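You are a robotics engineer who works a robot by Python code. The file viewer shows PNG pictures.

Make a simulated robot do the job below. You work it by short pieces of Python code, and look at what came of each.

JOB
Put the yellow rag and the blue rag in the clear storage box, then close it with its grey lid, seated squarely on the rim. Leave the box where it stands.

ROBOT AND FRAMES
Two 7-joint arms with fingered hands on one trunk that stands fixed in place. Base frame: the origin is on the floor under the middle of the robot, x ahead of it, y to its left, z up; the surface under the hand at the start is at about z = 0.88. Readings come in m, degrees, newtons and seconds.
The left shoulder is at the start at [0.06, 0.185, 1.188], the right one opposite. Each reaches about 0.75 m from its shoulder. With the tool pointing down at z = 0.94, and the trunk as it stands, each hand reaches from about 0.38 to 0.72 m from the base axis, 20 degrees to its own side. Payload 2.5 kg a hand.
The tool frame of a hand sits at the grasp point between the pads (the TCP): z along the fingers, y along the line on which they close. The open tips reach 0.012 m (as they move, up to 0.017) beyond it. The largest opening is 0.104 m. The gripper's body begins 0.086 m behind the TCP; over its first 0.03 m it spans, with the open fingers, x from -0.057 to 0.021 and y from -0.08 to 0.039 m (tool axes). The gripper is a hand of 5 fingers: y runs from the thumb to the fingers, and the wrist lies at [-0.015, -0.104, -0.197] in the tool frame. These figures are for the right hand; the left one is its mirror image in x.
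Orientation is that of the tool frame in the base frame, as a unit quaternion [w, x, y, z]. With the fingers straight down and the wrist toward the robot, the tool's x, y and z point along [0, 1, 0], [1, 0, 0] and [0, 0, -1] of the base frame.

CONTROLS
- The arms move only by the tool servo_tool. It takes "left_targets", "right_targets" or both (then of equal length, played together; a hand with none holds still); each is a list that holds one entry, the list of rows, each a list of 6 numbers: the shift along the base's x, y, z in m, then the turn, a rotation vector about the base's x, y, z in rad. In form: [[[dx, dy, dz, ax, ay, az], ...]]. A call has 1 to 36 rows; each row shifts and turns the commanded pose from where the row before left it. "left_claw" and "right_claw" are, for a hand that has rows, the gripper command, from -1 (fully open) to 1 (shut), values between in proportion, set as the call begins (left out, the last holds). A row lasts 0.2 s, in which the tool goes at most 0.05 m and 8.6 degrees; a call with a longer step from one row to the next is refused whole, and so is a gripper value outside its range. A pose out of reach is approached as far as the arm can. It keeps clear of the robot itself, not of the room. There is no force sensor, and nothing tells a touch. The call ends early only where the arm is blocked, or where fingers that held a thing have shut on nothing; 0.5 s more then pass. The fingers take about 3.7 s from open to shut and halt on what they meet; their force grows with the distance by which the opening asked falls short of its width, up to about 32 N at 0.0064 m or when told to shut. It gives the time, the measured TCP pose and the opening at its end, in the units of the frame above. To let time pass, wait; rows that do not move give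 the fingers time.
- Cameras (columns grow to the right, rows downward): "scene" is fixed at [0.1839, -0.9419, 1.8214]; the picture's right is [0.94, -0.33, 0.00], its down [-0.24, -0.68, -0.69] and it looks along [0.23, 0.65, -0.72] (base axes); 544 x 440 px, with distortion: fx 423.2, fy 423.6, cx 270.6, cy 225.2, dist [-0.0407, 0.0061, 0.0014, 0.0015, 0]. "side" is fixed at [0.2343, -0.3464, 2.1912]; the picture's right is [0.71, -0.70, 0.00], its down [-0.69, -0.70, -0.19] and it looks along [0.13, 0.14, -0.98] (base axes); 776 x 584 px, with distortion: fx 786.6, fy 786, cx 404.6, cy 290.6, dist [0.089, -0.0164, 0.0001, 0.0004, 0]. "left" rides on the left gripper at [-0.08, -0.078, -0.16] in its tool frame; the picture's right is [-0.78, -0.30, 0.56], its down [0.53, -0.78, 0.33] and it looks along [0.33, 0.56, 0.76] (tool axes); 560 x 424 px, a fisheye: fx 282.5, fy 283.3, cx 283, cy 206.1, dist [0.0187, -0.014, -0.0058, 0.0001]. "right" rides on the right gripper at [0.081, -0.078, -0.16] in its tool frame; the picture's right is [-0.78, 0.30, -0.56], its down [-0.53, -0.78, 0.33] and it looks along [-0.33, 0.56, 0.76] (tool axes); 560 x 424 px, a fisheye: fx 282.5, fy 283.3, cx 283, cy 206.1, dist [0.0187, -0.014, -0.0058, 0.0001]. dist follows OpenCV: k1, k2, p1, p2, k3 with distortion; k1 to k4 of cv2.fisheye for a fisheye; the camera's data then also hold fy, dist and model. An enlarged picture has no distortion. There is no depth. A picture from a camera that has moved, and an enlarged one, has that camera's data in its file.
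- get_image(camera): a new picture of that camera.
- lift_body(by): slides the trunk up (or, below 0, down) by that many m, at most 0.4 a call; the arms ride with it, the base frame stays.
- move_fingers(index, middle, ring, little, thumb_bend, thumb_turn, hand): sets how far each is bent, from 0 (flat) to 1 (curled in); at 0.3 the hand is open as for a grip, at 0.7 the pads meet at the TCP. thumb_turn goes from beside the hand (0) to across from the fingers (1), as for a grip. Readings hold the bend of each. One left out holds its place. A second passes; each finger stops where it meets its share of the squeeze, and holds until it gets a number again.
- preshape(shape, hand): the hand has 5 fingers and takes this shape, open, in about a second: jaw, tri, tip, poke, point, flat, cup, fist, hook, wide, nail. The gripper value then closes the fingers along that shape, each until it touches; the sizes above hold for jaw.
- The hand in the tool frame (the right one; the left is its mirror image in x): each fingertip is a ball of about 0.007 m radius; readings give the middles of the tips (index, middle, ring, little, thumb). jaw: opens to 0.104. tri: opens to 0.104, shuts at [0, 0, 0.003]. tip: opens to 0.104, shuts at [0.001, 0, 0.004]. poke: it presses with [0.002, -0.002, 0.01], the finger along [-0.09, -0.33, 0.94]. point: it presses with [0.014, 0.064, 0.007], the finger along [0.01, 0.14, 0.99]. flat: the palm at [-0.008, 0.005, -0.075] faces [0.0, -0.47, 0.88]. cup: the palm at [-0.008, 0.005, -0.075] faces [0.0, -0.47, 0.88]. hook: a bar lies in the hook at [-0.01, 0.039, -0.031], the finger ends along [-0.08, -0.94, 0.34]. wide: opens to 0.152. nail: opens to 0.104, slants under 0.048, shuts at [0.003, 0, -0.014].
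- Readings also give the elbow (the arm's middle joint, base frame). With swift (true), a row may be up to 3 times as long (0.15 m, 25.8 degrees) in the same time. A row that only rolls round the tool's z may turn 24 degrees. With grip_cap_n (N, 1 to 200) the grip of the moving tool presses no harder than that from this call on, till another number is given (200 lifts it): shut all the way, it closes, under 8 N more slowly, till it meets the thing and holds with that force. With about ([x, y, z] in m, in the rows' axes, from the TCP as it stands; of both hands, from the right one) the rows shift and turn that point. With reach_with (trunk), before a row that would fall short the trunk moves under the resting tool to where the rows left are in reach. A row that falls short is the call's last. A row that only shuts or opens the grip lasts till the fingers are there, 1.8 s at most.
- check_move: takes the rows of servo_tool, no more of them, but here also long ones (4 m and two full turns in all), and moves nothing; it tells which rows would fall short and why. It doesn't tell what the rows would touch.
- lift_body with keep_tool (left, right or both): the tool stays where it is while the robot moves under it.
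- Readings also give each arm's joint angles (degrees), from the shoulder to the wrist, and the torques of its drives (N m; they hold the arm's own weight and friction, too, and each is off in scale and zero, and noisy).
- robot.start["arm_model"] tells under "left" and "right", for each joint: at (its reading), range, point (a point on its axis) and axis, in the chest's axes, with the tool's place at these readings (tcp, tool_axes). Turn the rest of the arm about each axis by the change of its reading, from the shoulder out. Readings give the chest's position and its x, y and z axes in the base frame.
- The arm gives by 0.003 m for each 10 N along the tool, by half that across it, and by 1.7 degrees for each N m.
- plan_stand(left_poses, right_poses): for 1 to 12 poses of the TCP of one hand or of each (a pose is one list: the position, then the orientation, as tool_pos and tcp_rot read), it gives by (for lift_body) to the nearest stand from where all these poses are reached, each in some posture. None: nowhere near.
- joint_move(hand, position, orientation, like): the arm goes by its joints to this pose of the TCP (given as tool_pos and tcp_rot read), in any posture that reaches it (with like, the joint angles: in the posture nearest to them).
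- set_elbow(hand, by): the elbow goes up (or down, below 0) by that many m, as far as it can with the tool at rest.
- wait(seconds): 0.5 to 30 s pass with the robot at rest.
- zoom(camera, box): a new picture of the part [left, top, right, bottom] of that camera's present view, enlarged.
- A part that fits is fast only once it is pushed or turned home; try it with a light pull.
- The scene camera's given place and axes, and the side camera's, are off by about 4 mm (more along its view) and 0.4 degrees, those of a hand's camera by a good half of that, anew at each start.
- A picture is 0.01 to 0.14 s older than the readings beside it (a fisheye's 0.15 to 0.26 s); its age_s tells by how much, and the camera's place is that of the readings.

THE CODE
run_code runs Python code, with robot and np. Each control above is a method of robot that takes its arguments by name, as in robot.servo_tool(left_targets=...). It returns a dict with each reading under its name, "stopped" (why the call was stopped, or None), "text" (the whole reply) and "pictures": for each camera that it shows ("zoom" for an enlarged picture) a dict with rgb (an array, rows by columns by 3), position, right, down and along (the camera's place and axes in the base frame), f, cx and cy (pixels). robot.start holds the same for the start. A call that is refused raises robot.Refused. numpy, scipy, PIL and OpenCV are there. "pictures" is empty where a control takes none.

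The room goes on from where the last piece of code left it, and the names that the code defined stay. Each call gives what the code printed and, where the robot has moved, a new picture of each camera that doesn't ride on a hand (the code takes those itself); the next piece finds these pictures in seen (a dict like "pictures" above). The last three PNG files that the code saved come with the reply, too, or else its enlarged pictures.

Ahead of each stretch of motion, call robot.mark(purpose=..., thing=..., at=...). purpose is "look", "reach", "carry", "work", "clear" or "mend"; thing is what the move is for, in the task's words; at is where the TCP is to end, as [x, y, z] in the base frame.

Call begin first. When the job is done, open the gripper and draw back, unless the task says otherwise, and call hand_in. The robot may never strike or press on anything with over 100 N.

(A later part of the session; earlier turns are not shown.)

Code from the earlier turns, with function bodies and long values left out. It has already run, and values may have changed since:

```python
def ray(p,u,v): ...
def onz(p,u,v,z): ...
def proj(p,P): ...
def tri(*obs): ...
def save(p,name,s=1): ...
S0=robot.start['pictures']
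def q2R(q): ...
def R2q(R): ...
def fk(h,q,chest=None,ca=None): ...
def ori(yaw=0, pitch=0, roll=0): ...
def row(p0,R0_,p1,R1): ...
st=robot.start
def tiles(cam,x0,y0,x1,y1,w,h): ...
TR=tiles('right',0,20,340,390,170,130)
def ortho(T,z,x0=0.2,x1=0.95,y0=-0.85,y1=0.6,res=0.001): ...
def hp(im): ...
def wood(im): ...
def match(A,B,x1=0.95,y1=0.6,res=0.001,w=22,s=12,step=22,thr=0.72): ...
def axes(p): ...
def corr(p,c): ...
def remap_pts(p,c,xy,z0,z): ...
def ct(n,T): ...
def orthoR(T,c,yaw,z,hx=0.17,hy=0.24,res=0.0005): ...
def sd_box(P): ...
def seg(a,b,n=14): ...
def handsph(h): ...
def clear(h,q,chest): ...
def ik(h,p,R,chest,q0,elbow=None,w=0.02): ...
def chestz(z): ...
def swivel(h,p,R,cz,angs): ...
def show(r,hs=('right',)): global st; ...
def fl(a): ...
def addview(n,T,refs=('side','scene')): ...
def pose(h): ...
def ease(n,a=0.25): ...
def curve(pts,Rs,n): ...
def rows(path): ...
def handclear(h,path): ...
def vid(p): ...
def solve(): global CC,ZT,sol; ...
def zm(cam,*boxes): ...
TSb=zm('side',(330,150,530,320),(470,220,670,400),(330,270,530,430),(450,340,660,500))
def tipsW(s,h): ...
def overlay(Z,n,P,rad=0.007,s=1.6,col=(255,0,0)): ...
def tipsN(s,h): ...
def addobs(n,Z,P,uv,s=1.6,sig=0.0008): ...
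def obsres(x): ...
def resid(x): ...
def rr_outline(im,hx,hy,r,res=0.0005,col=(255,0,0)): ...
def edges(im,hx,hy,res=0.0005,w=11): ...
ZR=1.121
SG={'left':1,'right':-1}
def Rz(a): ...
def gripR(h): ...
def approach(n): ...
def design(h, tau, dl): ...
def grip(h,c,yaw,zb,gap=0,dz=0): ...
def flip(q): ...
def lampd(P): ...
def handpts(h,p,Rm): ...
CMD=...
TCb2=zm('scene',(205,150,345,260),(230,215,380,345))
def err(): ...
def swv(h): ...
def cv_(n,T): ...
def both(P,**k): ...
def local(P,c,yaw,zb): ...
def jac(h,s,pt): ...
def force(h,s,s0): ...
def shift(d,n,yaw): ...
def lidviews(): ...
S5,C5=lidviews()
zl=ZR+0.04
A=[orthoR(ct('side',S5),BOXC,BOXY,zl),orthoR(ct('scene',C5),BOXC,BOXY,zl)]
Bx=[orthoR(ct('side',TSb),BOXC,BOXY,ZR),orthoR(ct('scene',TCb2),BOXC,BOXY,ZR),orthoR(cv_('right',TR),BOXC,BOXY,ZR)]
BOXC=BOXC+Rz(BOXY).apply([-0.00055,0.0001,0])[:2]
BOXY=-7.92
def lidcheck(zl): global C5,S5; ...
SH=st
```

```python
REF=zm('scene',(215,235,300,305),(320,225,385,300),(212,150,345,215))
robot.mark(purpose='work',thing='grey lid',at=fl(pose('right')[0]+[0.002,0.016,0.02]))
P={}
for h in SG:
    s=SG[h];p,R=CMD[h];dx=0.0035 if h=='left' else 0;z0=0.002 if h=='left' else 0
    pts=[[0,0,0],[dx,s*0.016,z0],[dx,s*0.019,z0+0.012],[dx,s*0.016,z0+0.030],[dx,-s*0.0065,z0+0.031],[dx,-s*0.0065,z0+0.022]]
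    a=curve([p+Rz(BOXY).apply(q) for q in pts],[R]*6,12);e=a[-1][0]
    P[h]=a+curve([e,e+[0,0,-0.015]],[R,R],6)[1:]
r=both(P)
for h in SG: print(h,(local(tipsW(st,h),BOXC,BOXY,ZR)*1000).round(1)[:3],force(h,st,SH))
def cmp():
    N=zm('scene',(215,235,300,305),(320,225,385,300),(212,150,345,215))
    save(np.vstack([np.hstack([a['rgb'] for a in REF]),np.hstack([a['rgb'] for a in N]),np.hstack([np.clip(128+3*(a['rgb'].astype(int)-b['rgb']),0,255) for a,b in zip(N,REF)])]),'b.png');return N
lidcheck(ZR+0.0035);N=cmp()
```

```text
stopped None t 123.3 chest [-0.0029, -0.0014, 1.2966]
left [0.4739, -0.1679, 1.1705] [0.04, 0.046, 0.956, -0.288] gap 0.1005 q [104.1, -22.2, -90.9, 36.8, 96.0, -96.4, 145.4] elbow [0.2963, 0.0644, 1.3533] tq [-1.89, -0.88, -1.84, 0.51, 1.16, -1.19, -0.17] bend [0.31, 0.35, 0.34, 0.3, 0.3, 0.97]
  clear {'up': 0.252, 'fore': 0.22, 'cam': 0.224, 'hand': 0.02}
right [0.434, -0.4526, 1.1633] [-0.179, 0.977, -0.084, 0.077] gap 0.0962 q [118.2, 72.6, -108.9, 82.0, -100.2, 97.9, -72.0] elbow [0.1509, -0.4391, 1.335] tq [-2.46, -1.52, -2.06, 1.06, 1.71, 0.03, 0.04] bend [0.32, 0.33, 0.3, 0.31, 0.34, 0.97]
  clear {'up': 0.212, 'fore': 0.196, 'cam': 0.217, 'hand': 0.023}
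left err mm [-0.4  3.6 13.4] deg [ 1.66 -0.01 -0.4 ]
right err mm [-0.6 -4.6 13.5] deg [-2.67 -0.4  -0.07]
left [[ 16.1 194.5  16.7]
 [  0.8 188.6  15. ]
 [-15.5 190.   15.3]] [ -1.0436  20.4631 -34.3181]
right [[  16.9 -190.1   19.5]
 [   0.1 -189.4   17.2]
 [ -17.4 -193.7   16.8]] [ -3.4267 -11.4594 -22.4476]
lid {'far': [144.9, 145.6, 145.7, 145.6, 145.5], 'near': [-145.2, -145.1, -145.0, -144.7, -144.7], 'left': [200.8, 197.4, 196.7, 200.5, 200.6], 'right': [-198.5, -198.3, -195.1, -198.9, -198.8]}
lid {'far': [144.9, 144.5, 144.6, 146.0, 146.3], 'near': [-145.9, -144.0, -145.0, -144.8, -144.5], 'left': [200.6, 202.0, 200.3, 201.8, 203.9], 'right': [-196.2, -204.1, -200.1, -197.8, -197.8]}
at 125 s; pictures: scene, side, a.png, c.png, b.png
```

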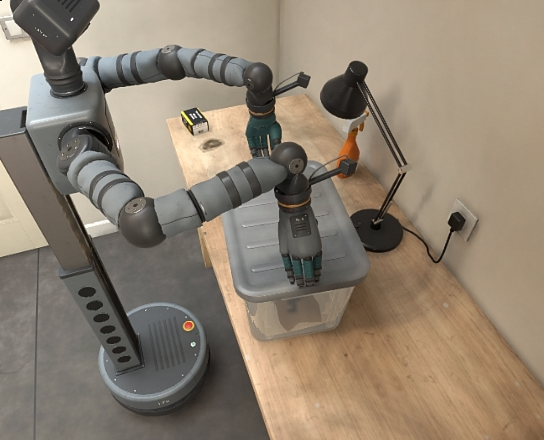

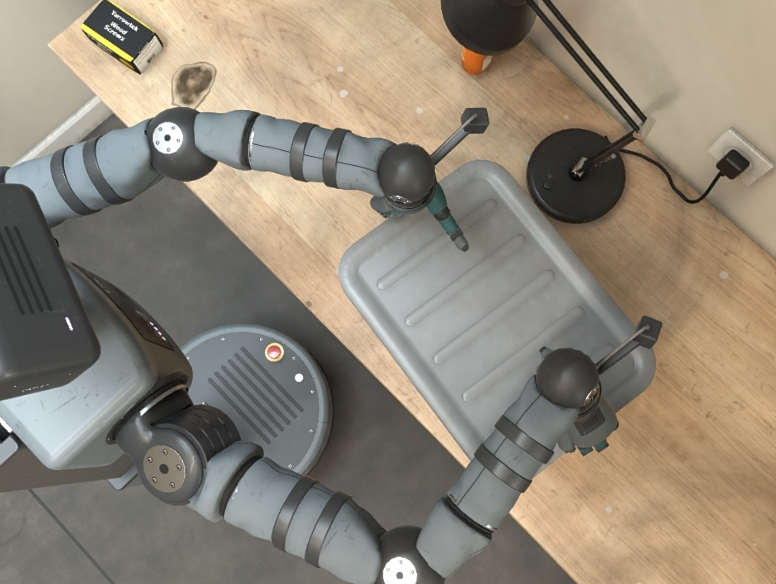

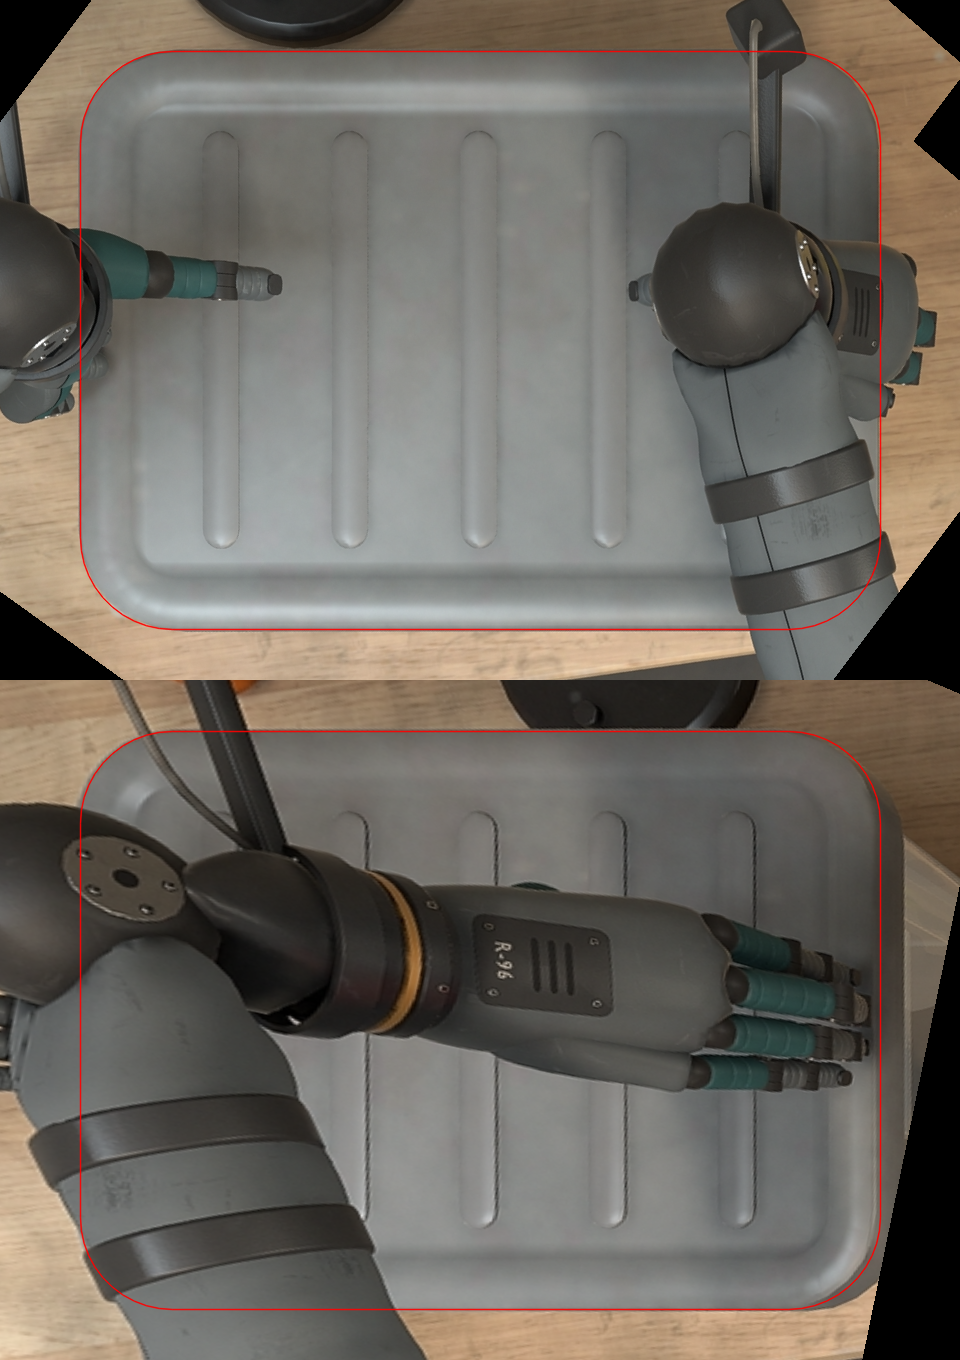

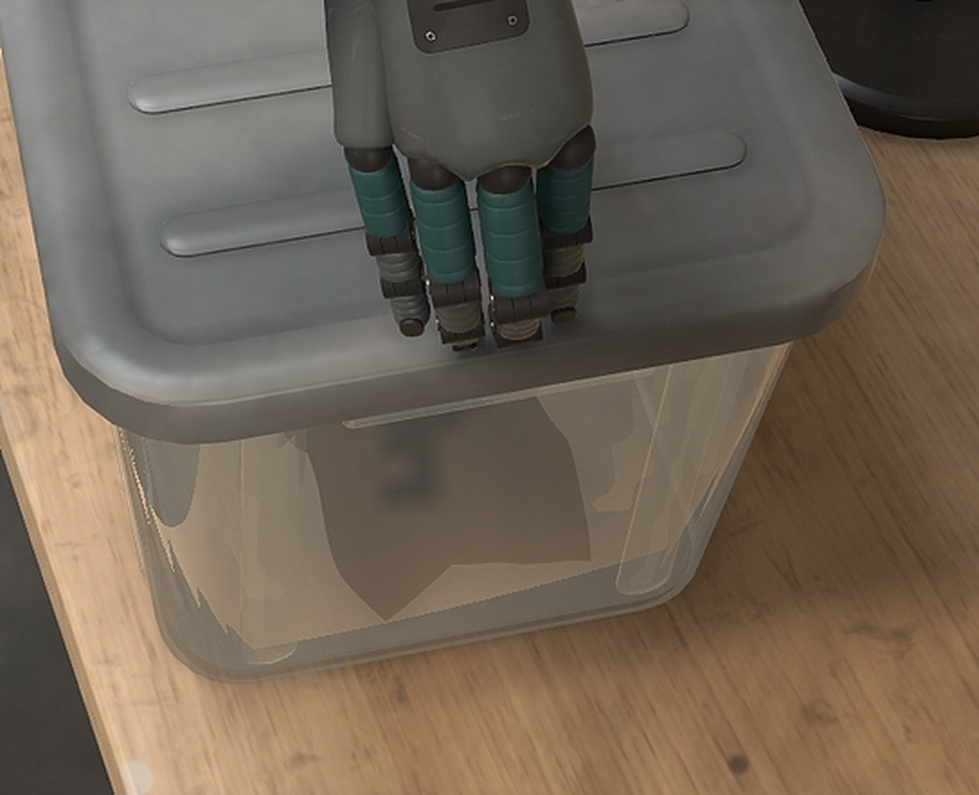

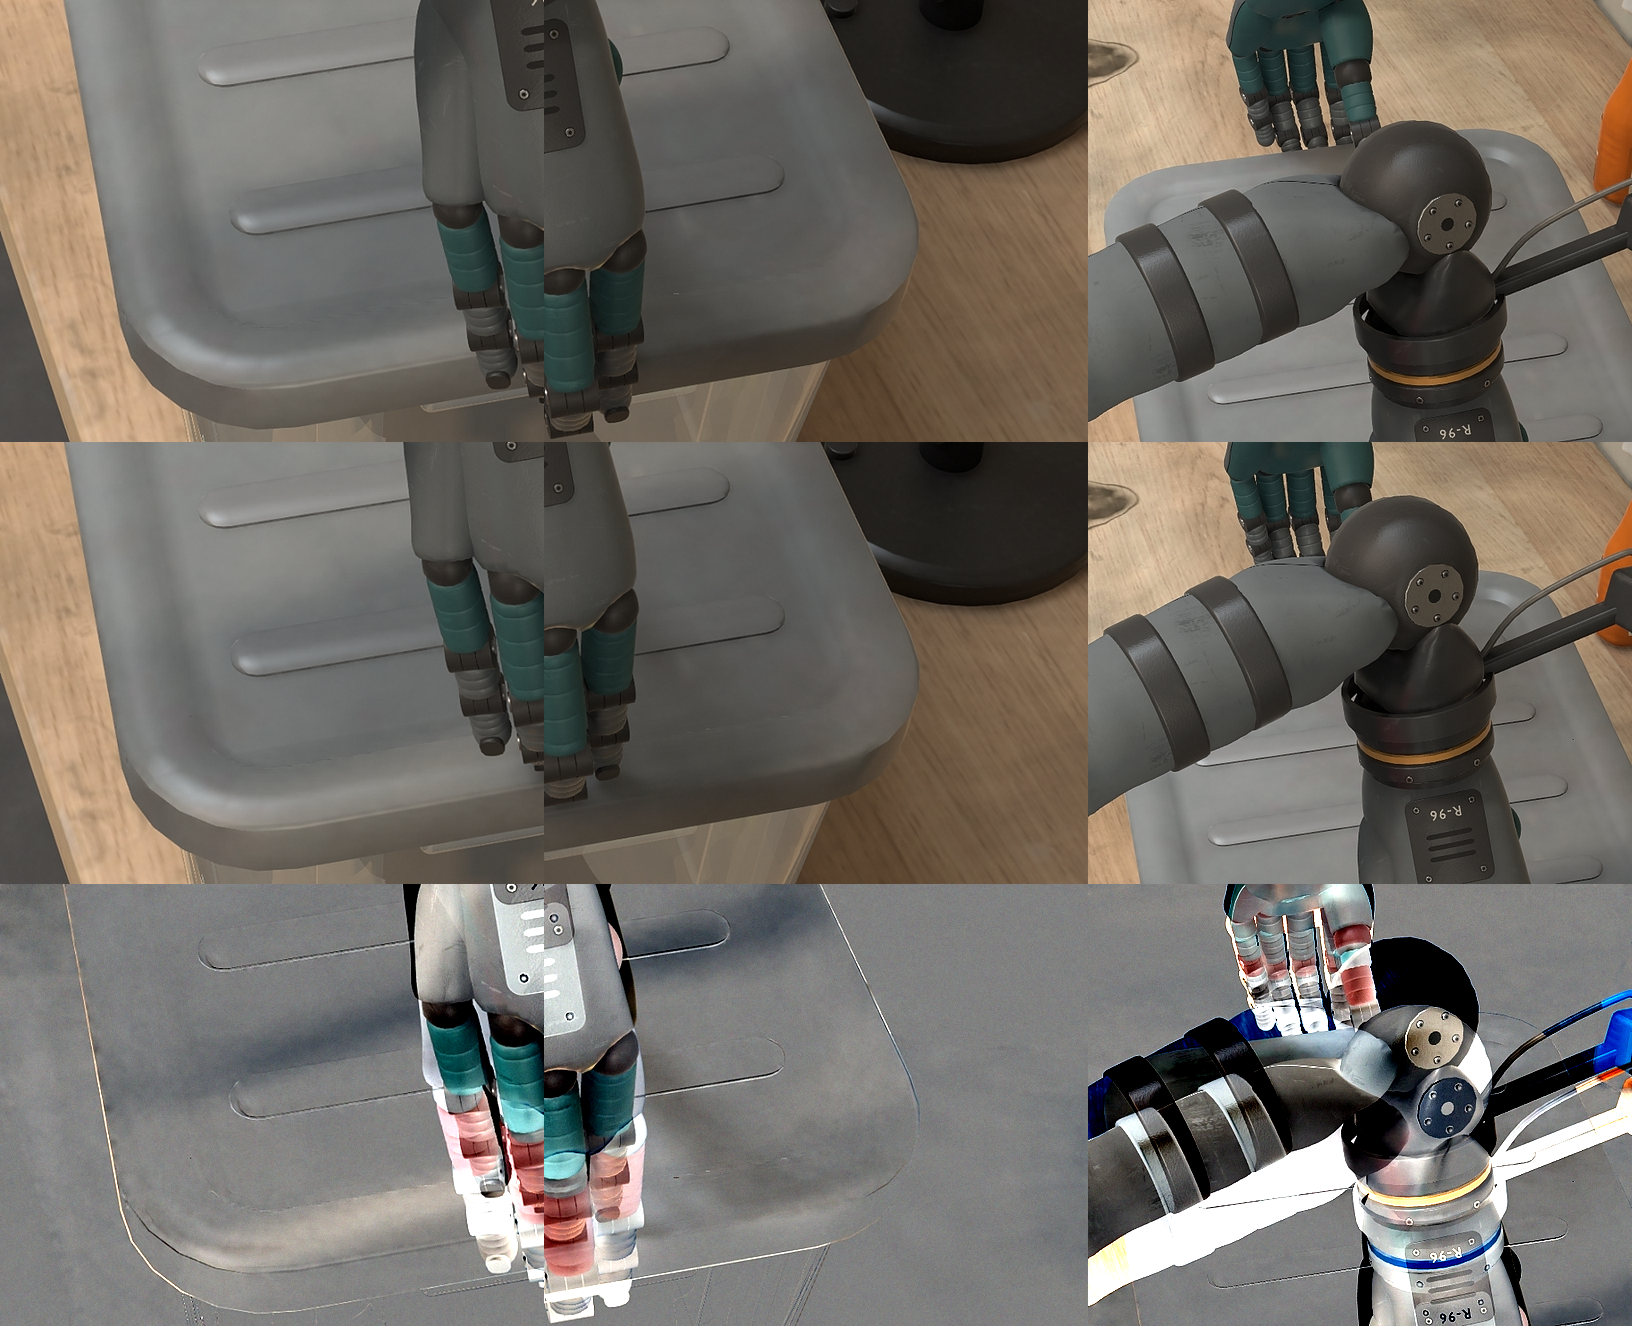

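```python
P={}
for h in SG:
    p,R=CMD[h];e=np.array([-0.03,0.14,0.14]) if h=='left' else np.array([-0.04,-0.05,0.14])
    P[h]=curve([p,p+[0,0,0.07],p+e],[R]*3,12)
ck=robot.check_move(left_targets=[rows(P['left'])],right_targets=[rows(P['right'])])['text'];print(ck)
if 'every row' in ck:
    robot.mark(purpose='clear',thing='grey lid',at=fl(P['right'][-1][0]))
    r=both(P);lidcheck(ZR+0.004)
    now=robot.get_image(camera='scene')['pictures']['scene']
    save((now['rgb'].astype(float)+S0['scene']['rgb'])/2,'b.png',2)
```

```text
every row is in reach
left fingertips at the last pose, as now bent (base frame): [[0.458, 0.014, 1.263], [0.441, 0.015, 1.26], [0.424, 0.021, 1.26], [0.408, 0.03, 1.276], [0.439, -0.08, 1.329]]
right fingertips at the last pose, as now bent (base frame): [[0.395, -0.547, 1.263], [0.378, -0.548, 1.26], [0.362, -0.547, 1.261], [0.344, -0.547, 1.277], [0.405, -0.443, 1.311]]
stopped None t 130.9 chest [0.0043, -0.0031, 1.2954]
left [0.4452, -0.0298, 1.2975] [0.04, 0.044, 0.951, -0.302] gap 0.0982 q [125.4, 10.8, -94.2, 71.9, 116.3, -101.5, 148.9] elbow [0.2813, 0.2141, 1.4521] tq [9.89, 1.11, 3.6, -3.04, -0.21, -0.11, -0.21] bend [0.31, 0.3, 0.3, 0.3, 0.3, 0.97]
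  clear {'up': 0.389, 'fore': 0.375, 'cam': 0.37, 'hand': 0.203}
right [0.3974, -0.497, 1.2872] [-0.201, 0.973, -0.085, 0.073] gap 0.0977 q [136.9, 69.2, -106.8, 65.3, -102.2, 115.7, -90.7] elbow [0.1412, -0.4321, 1.3751] tq [5.91, -6.14, 2.78, 0.4, -0.23, -0.13, 0.03] bend [0.32, 0.3, 0.3, 0.31, 0.34, 0.97]
  clear {'up': 0.243, 'fore': 0.246, 'cam': 0.344, 'hand': 0.156}
left err mm [0.9 1.7 0.4] deg [-0.05  0.11 -0.27]
right err mm [ 2.8  1.  -2.6] deg [-0.08 -0.18  0.05]
lid {'far': [144.9, 145.4, 145.5, 145.4, 145.2], 'near': [-145.3, -145.2, -145.1, -144.9, -144.8], 'left': [200.9, 200.7, 200.6, 200.6, 200.6], 'right': [-198.7, -197.4, -193.4, -196.0, -202.6]}
lid {'far': [144.2, 144.4, 144.4, 145.9, 146.0], 'near': [-145.0, -145.8, -144.9, -144.9, -144.6], 'left': [202.5, 202.9, 200.6, 202.4, 198.7], 'right': [-197.5, -197.8, -197.7, -198.0, -198.1]}
at 133 s; pictures: scene, side, a.png, c.png, b.png
```

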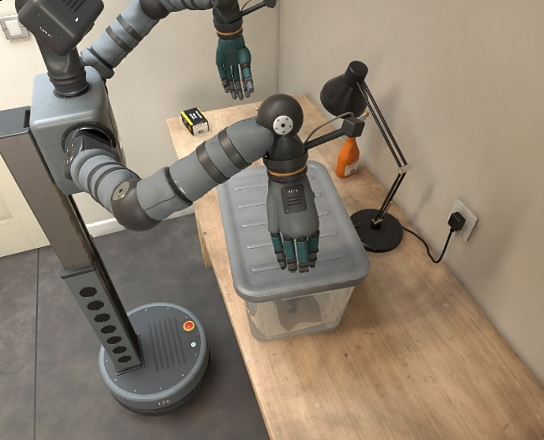

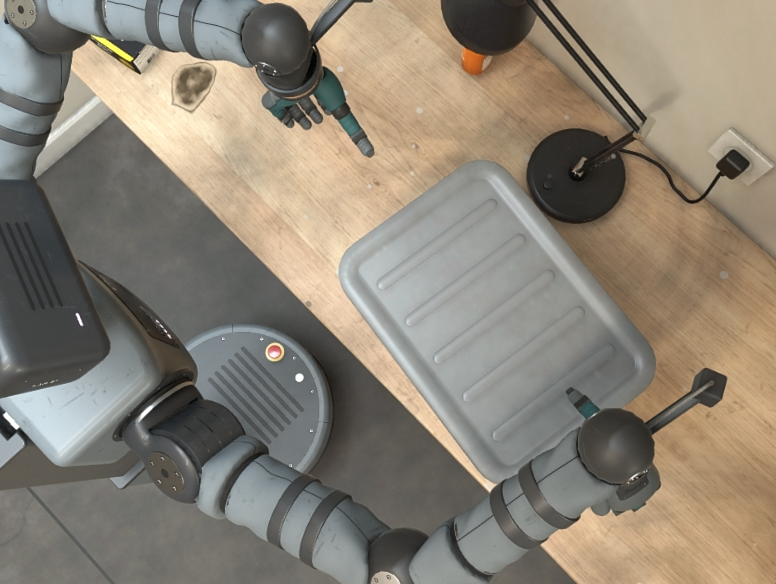

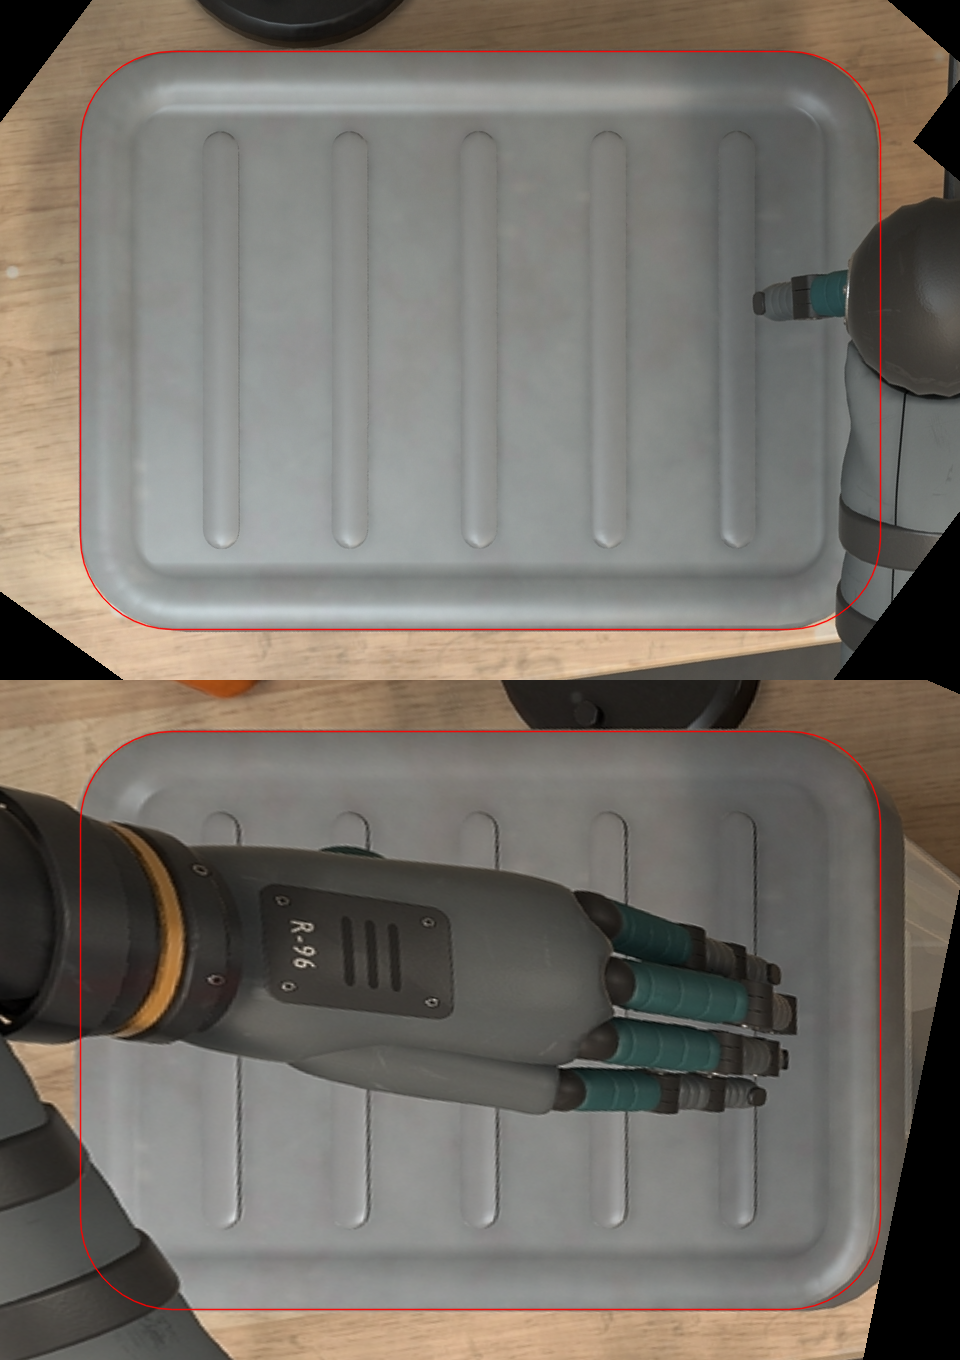

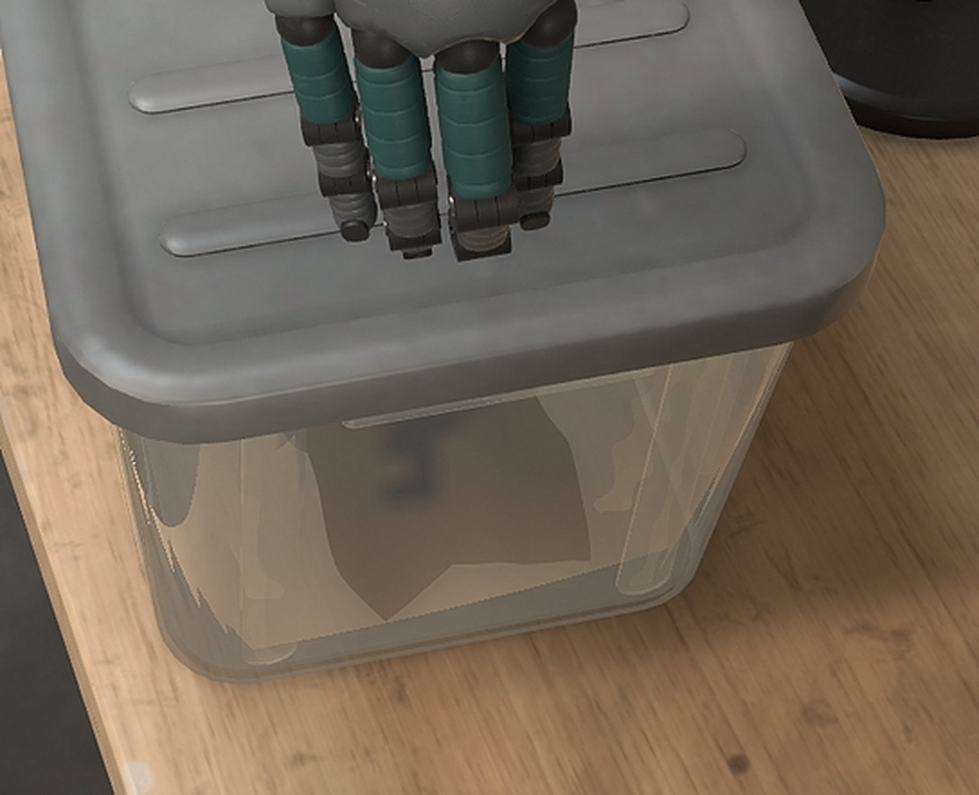

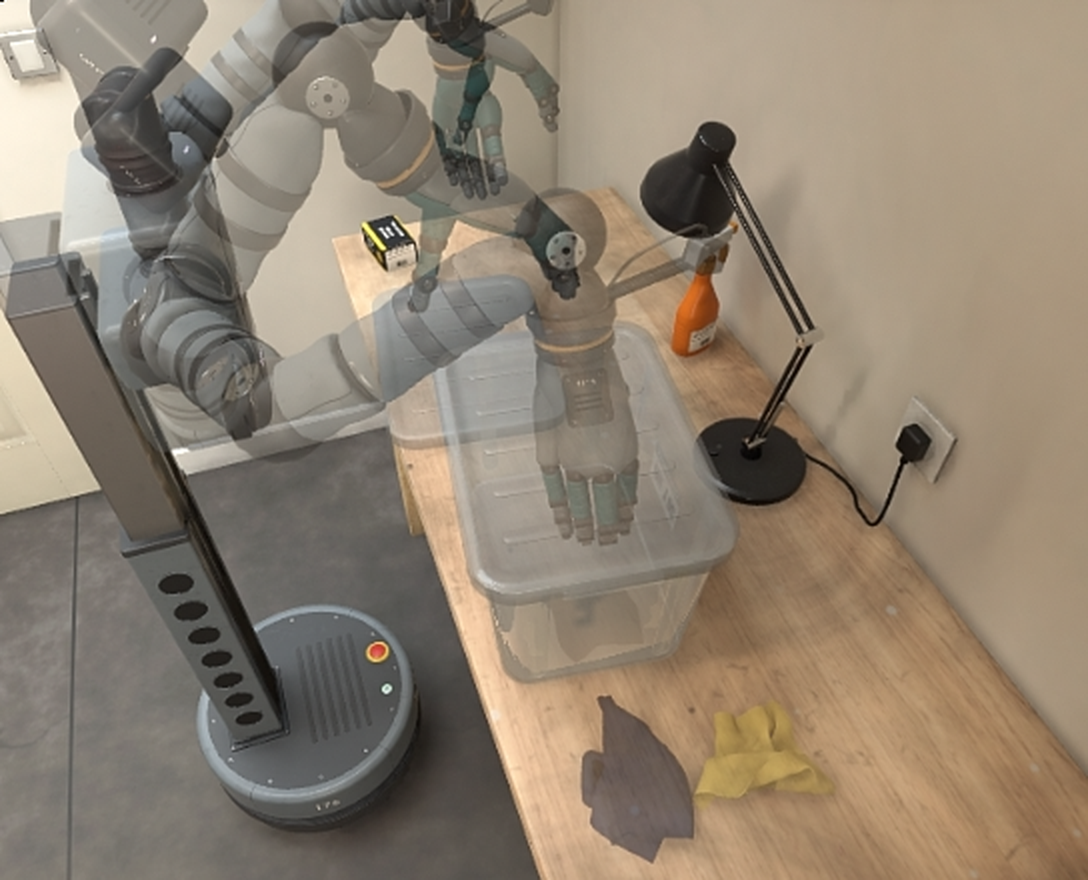

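Request:
hand_in()

```text
Handed in.
```

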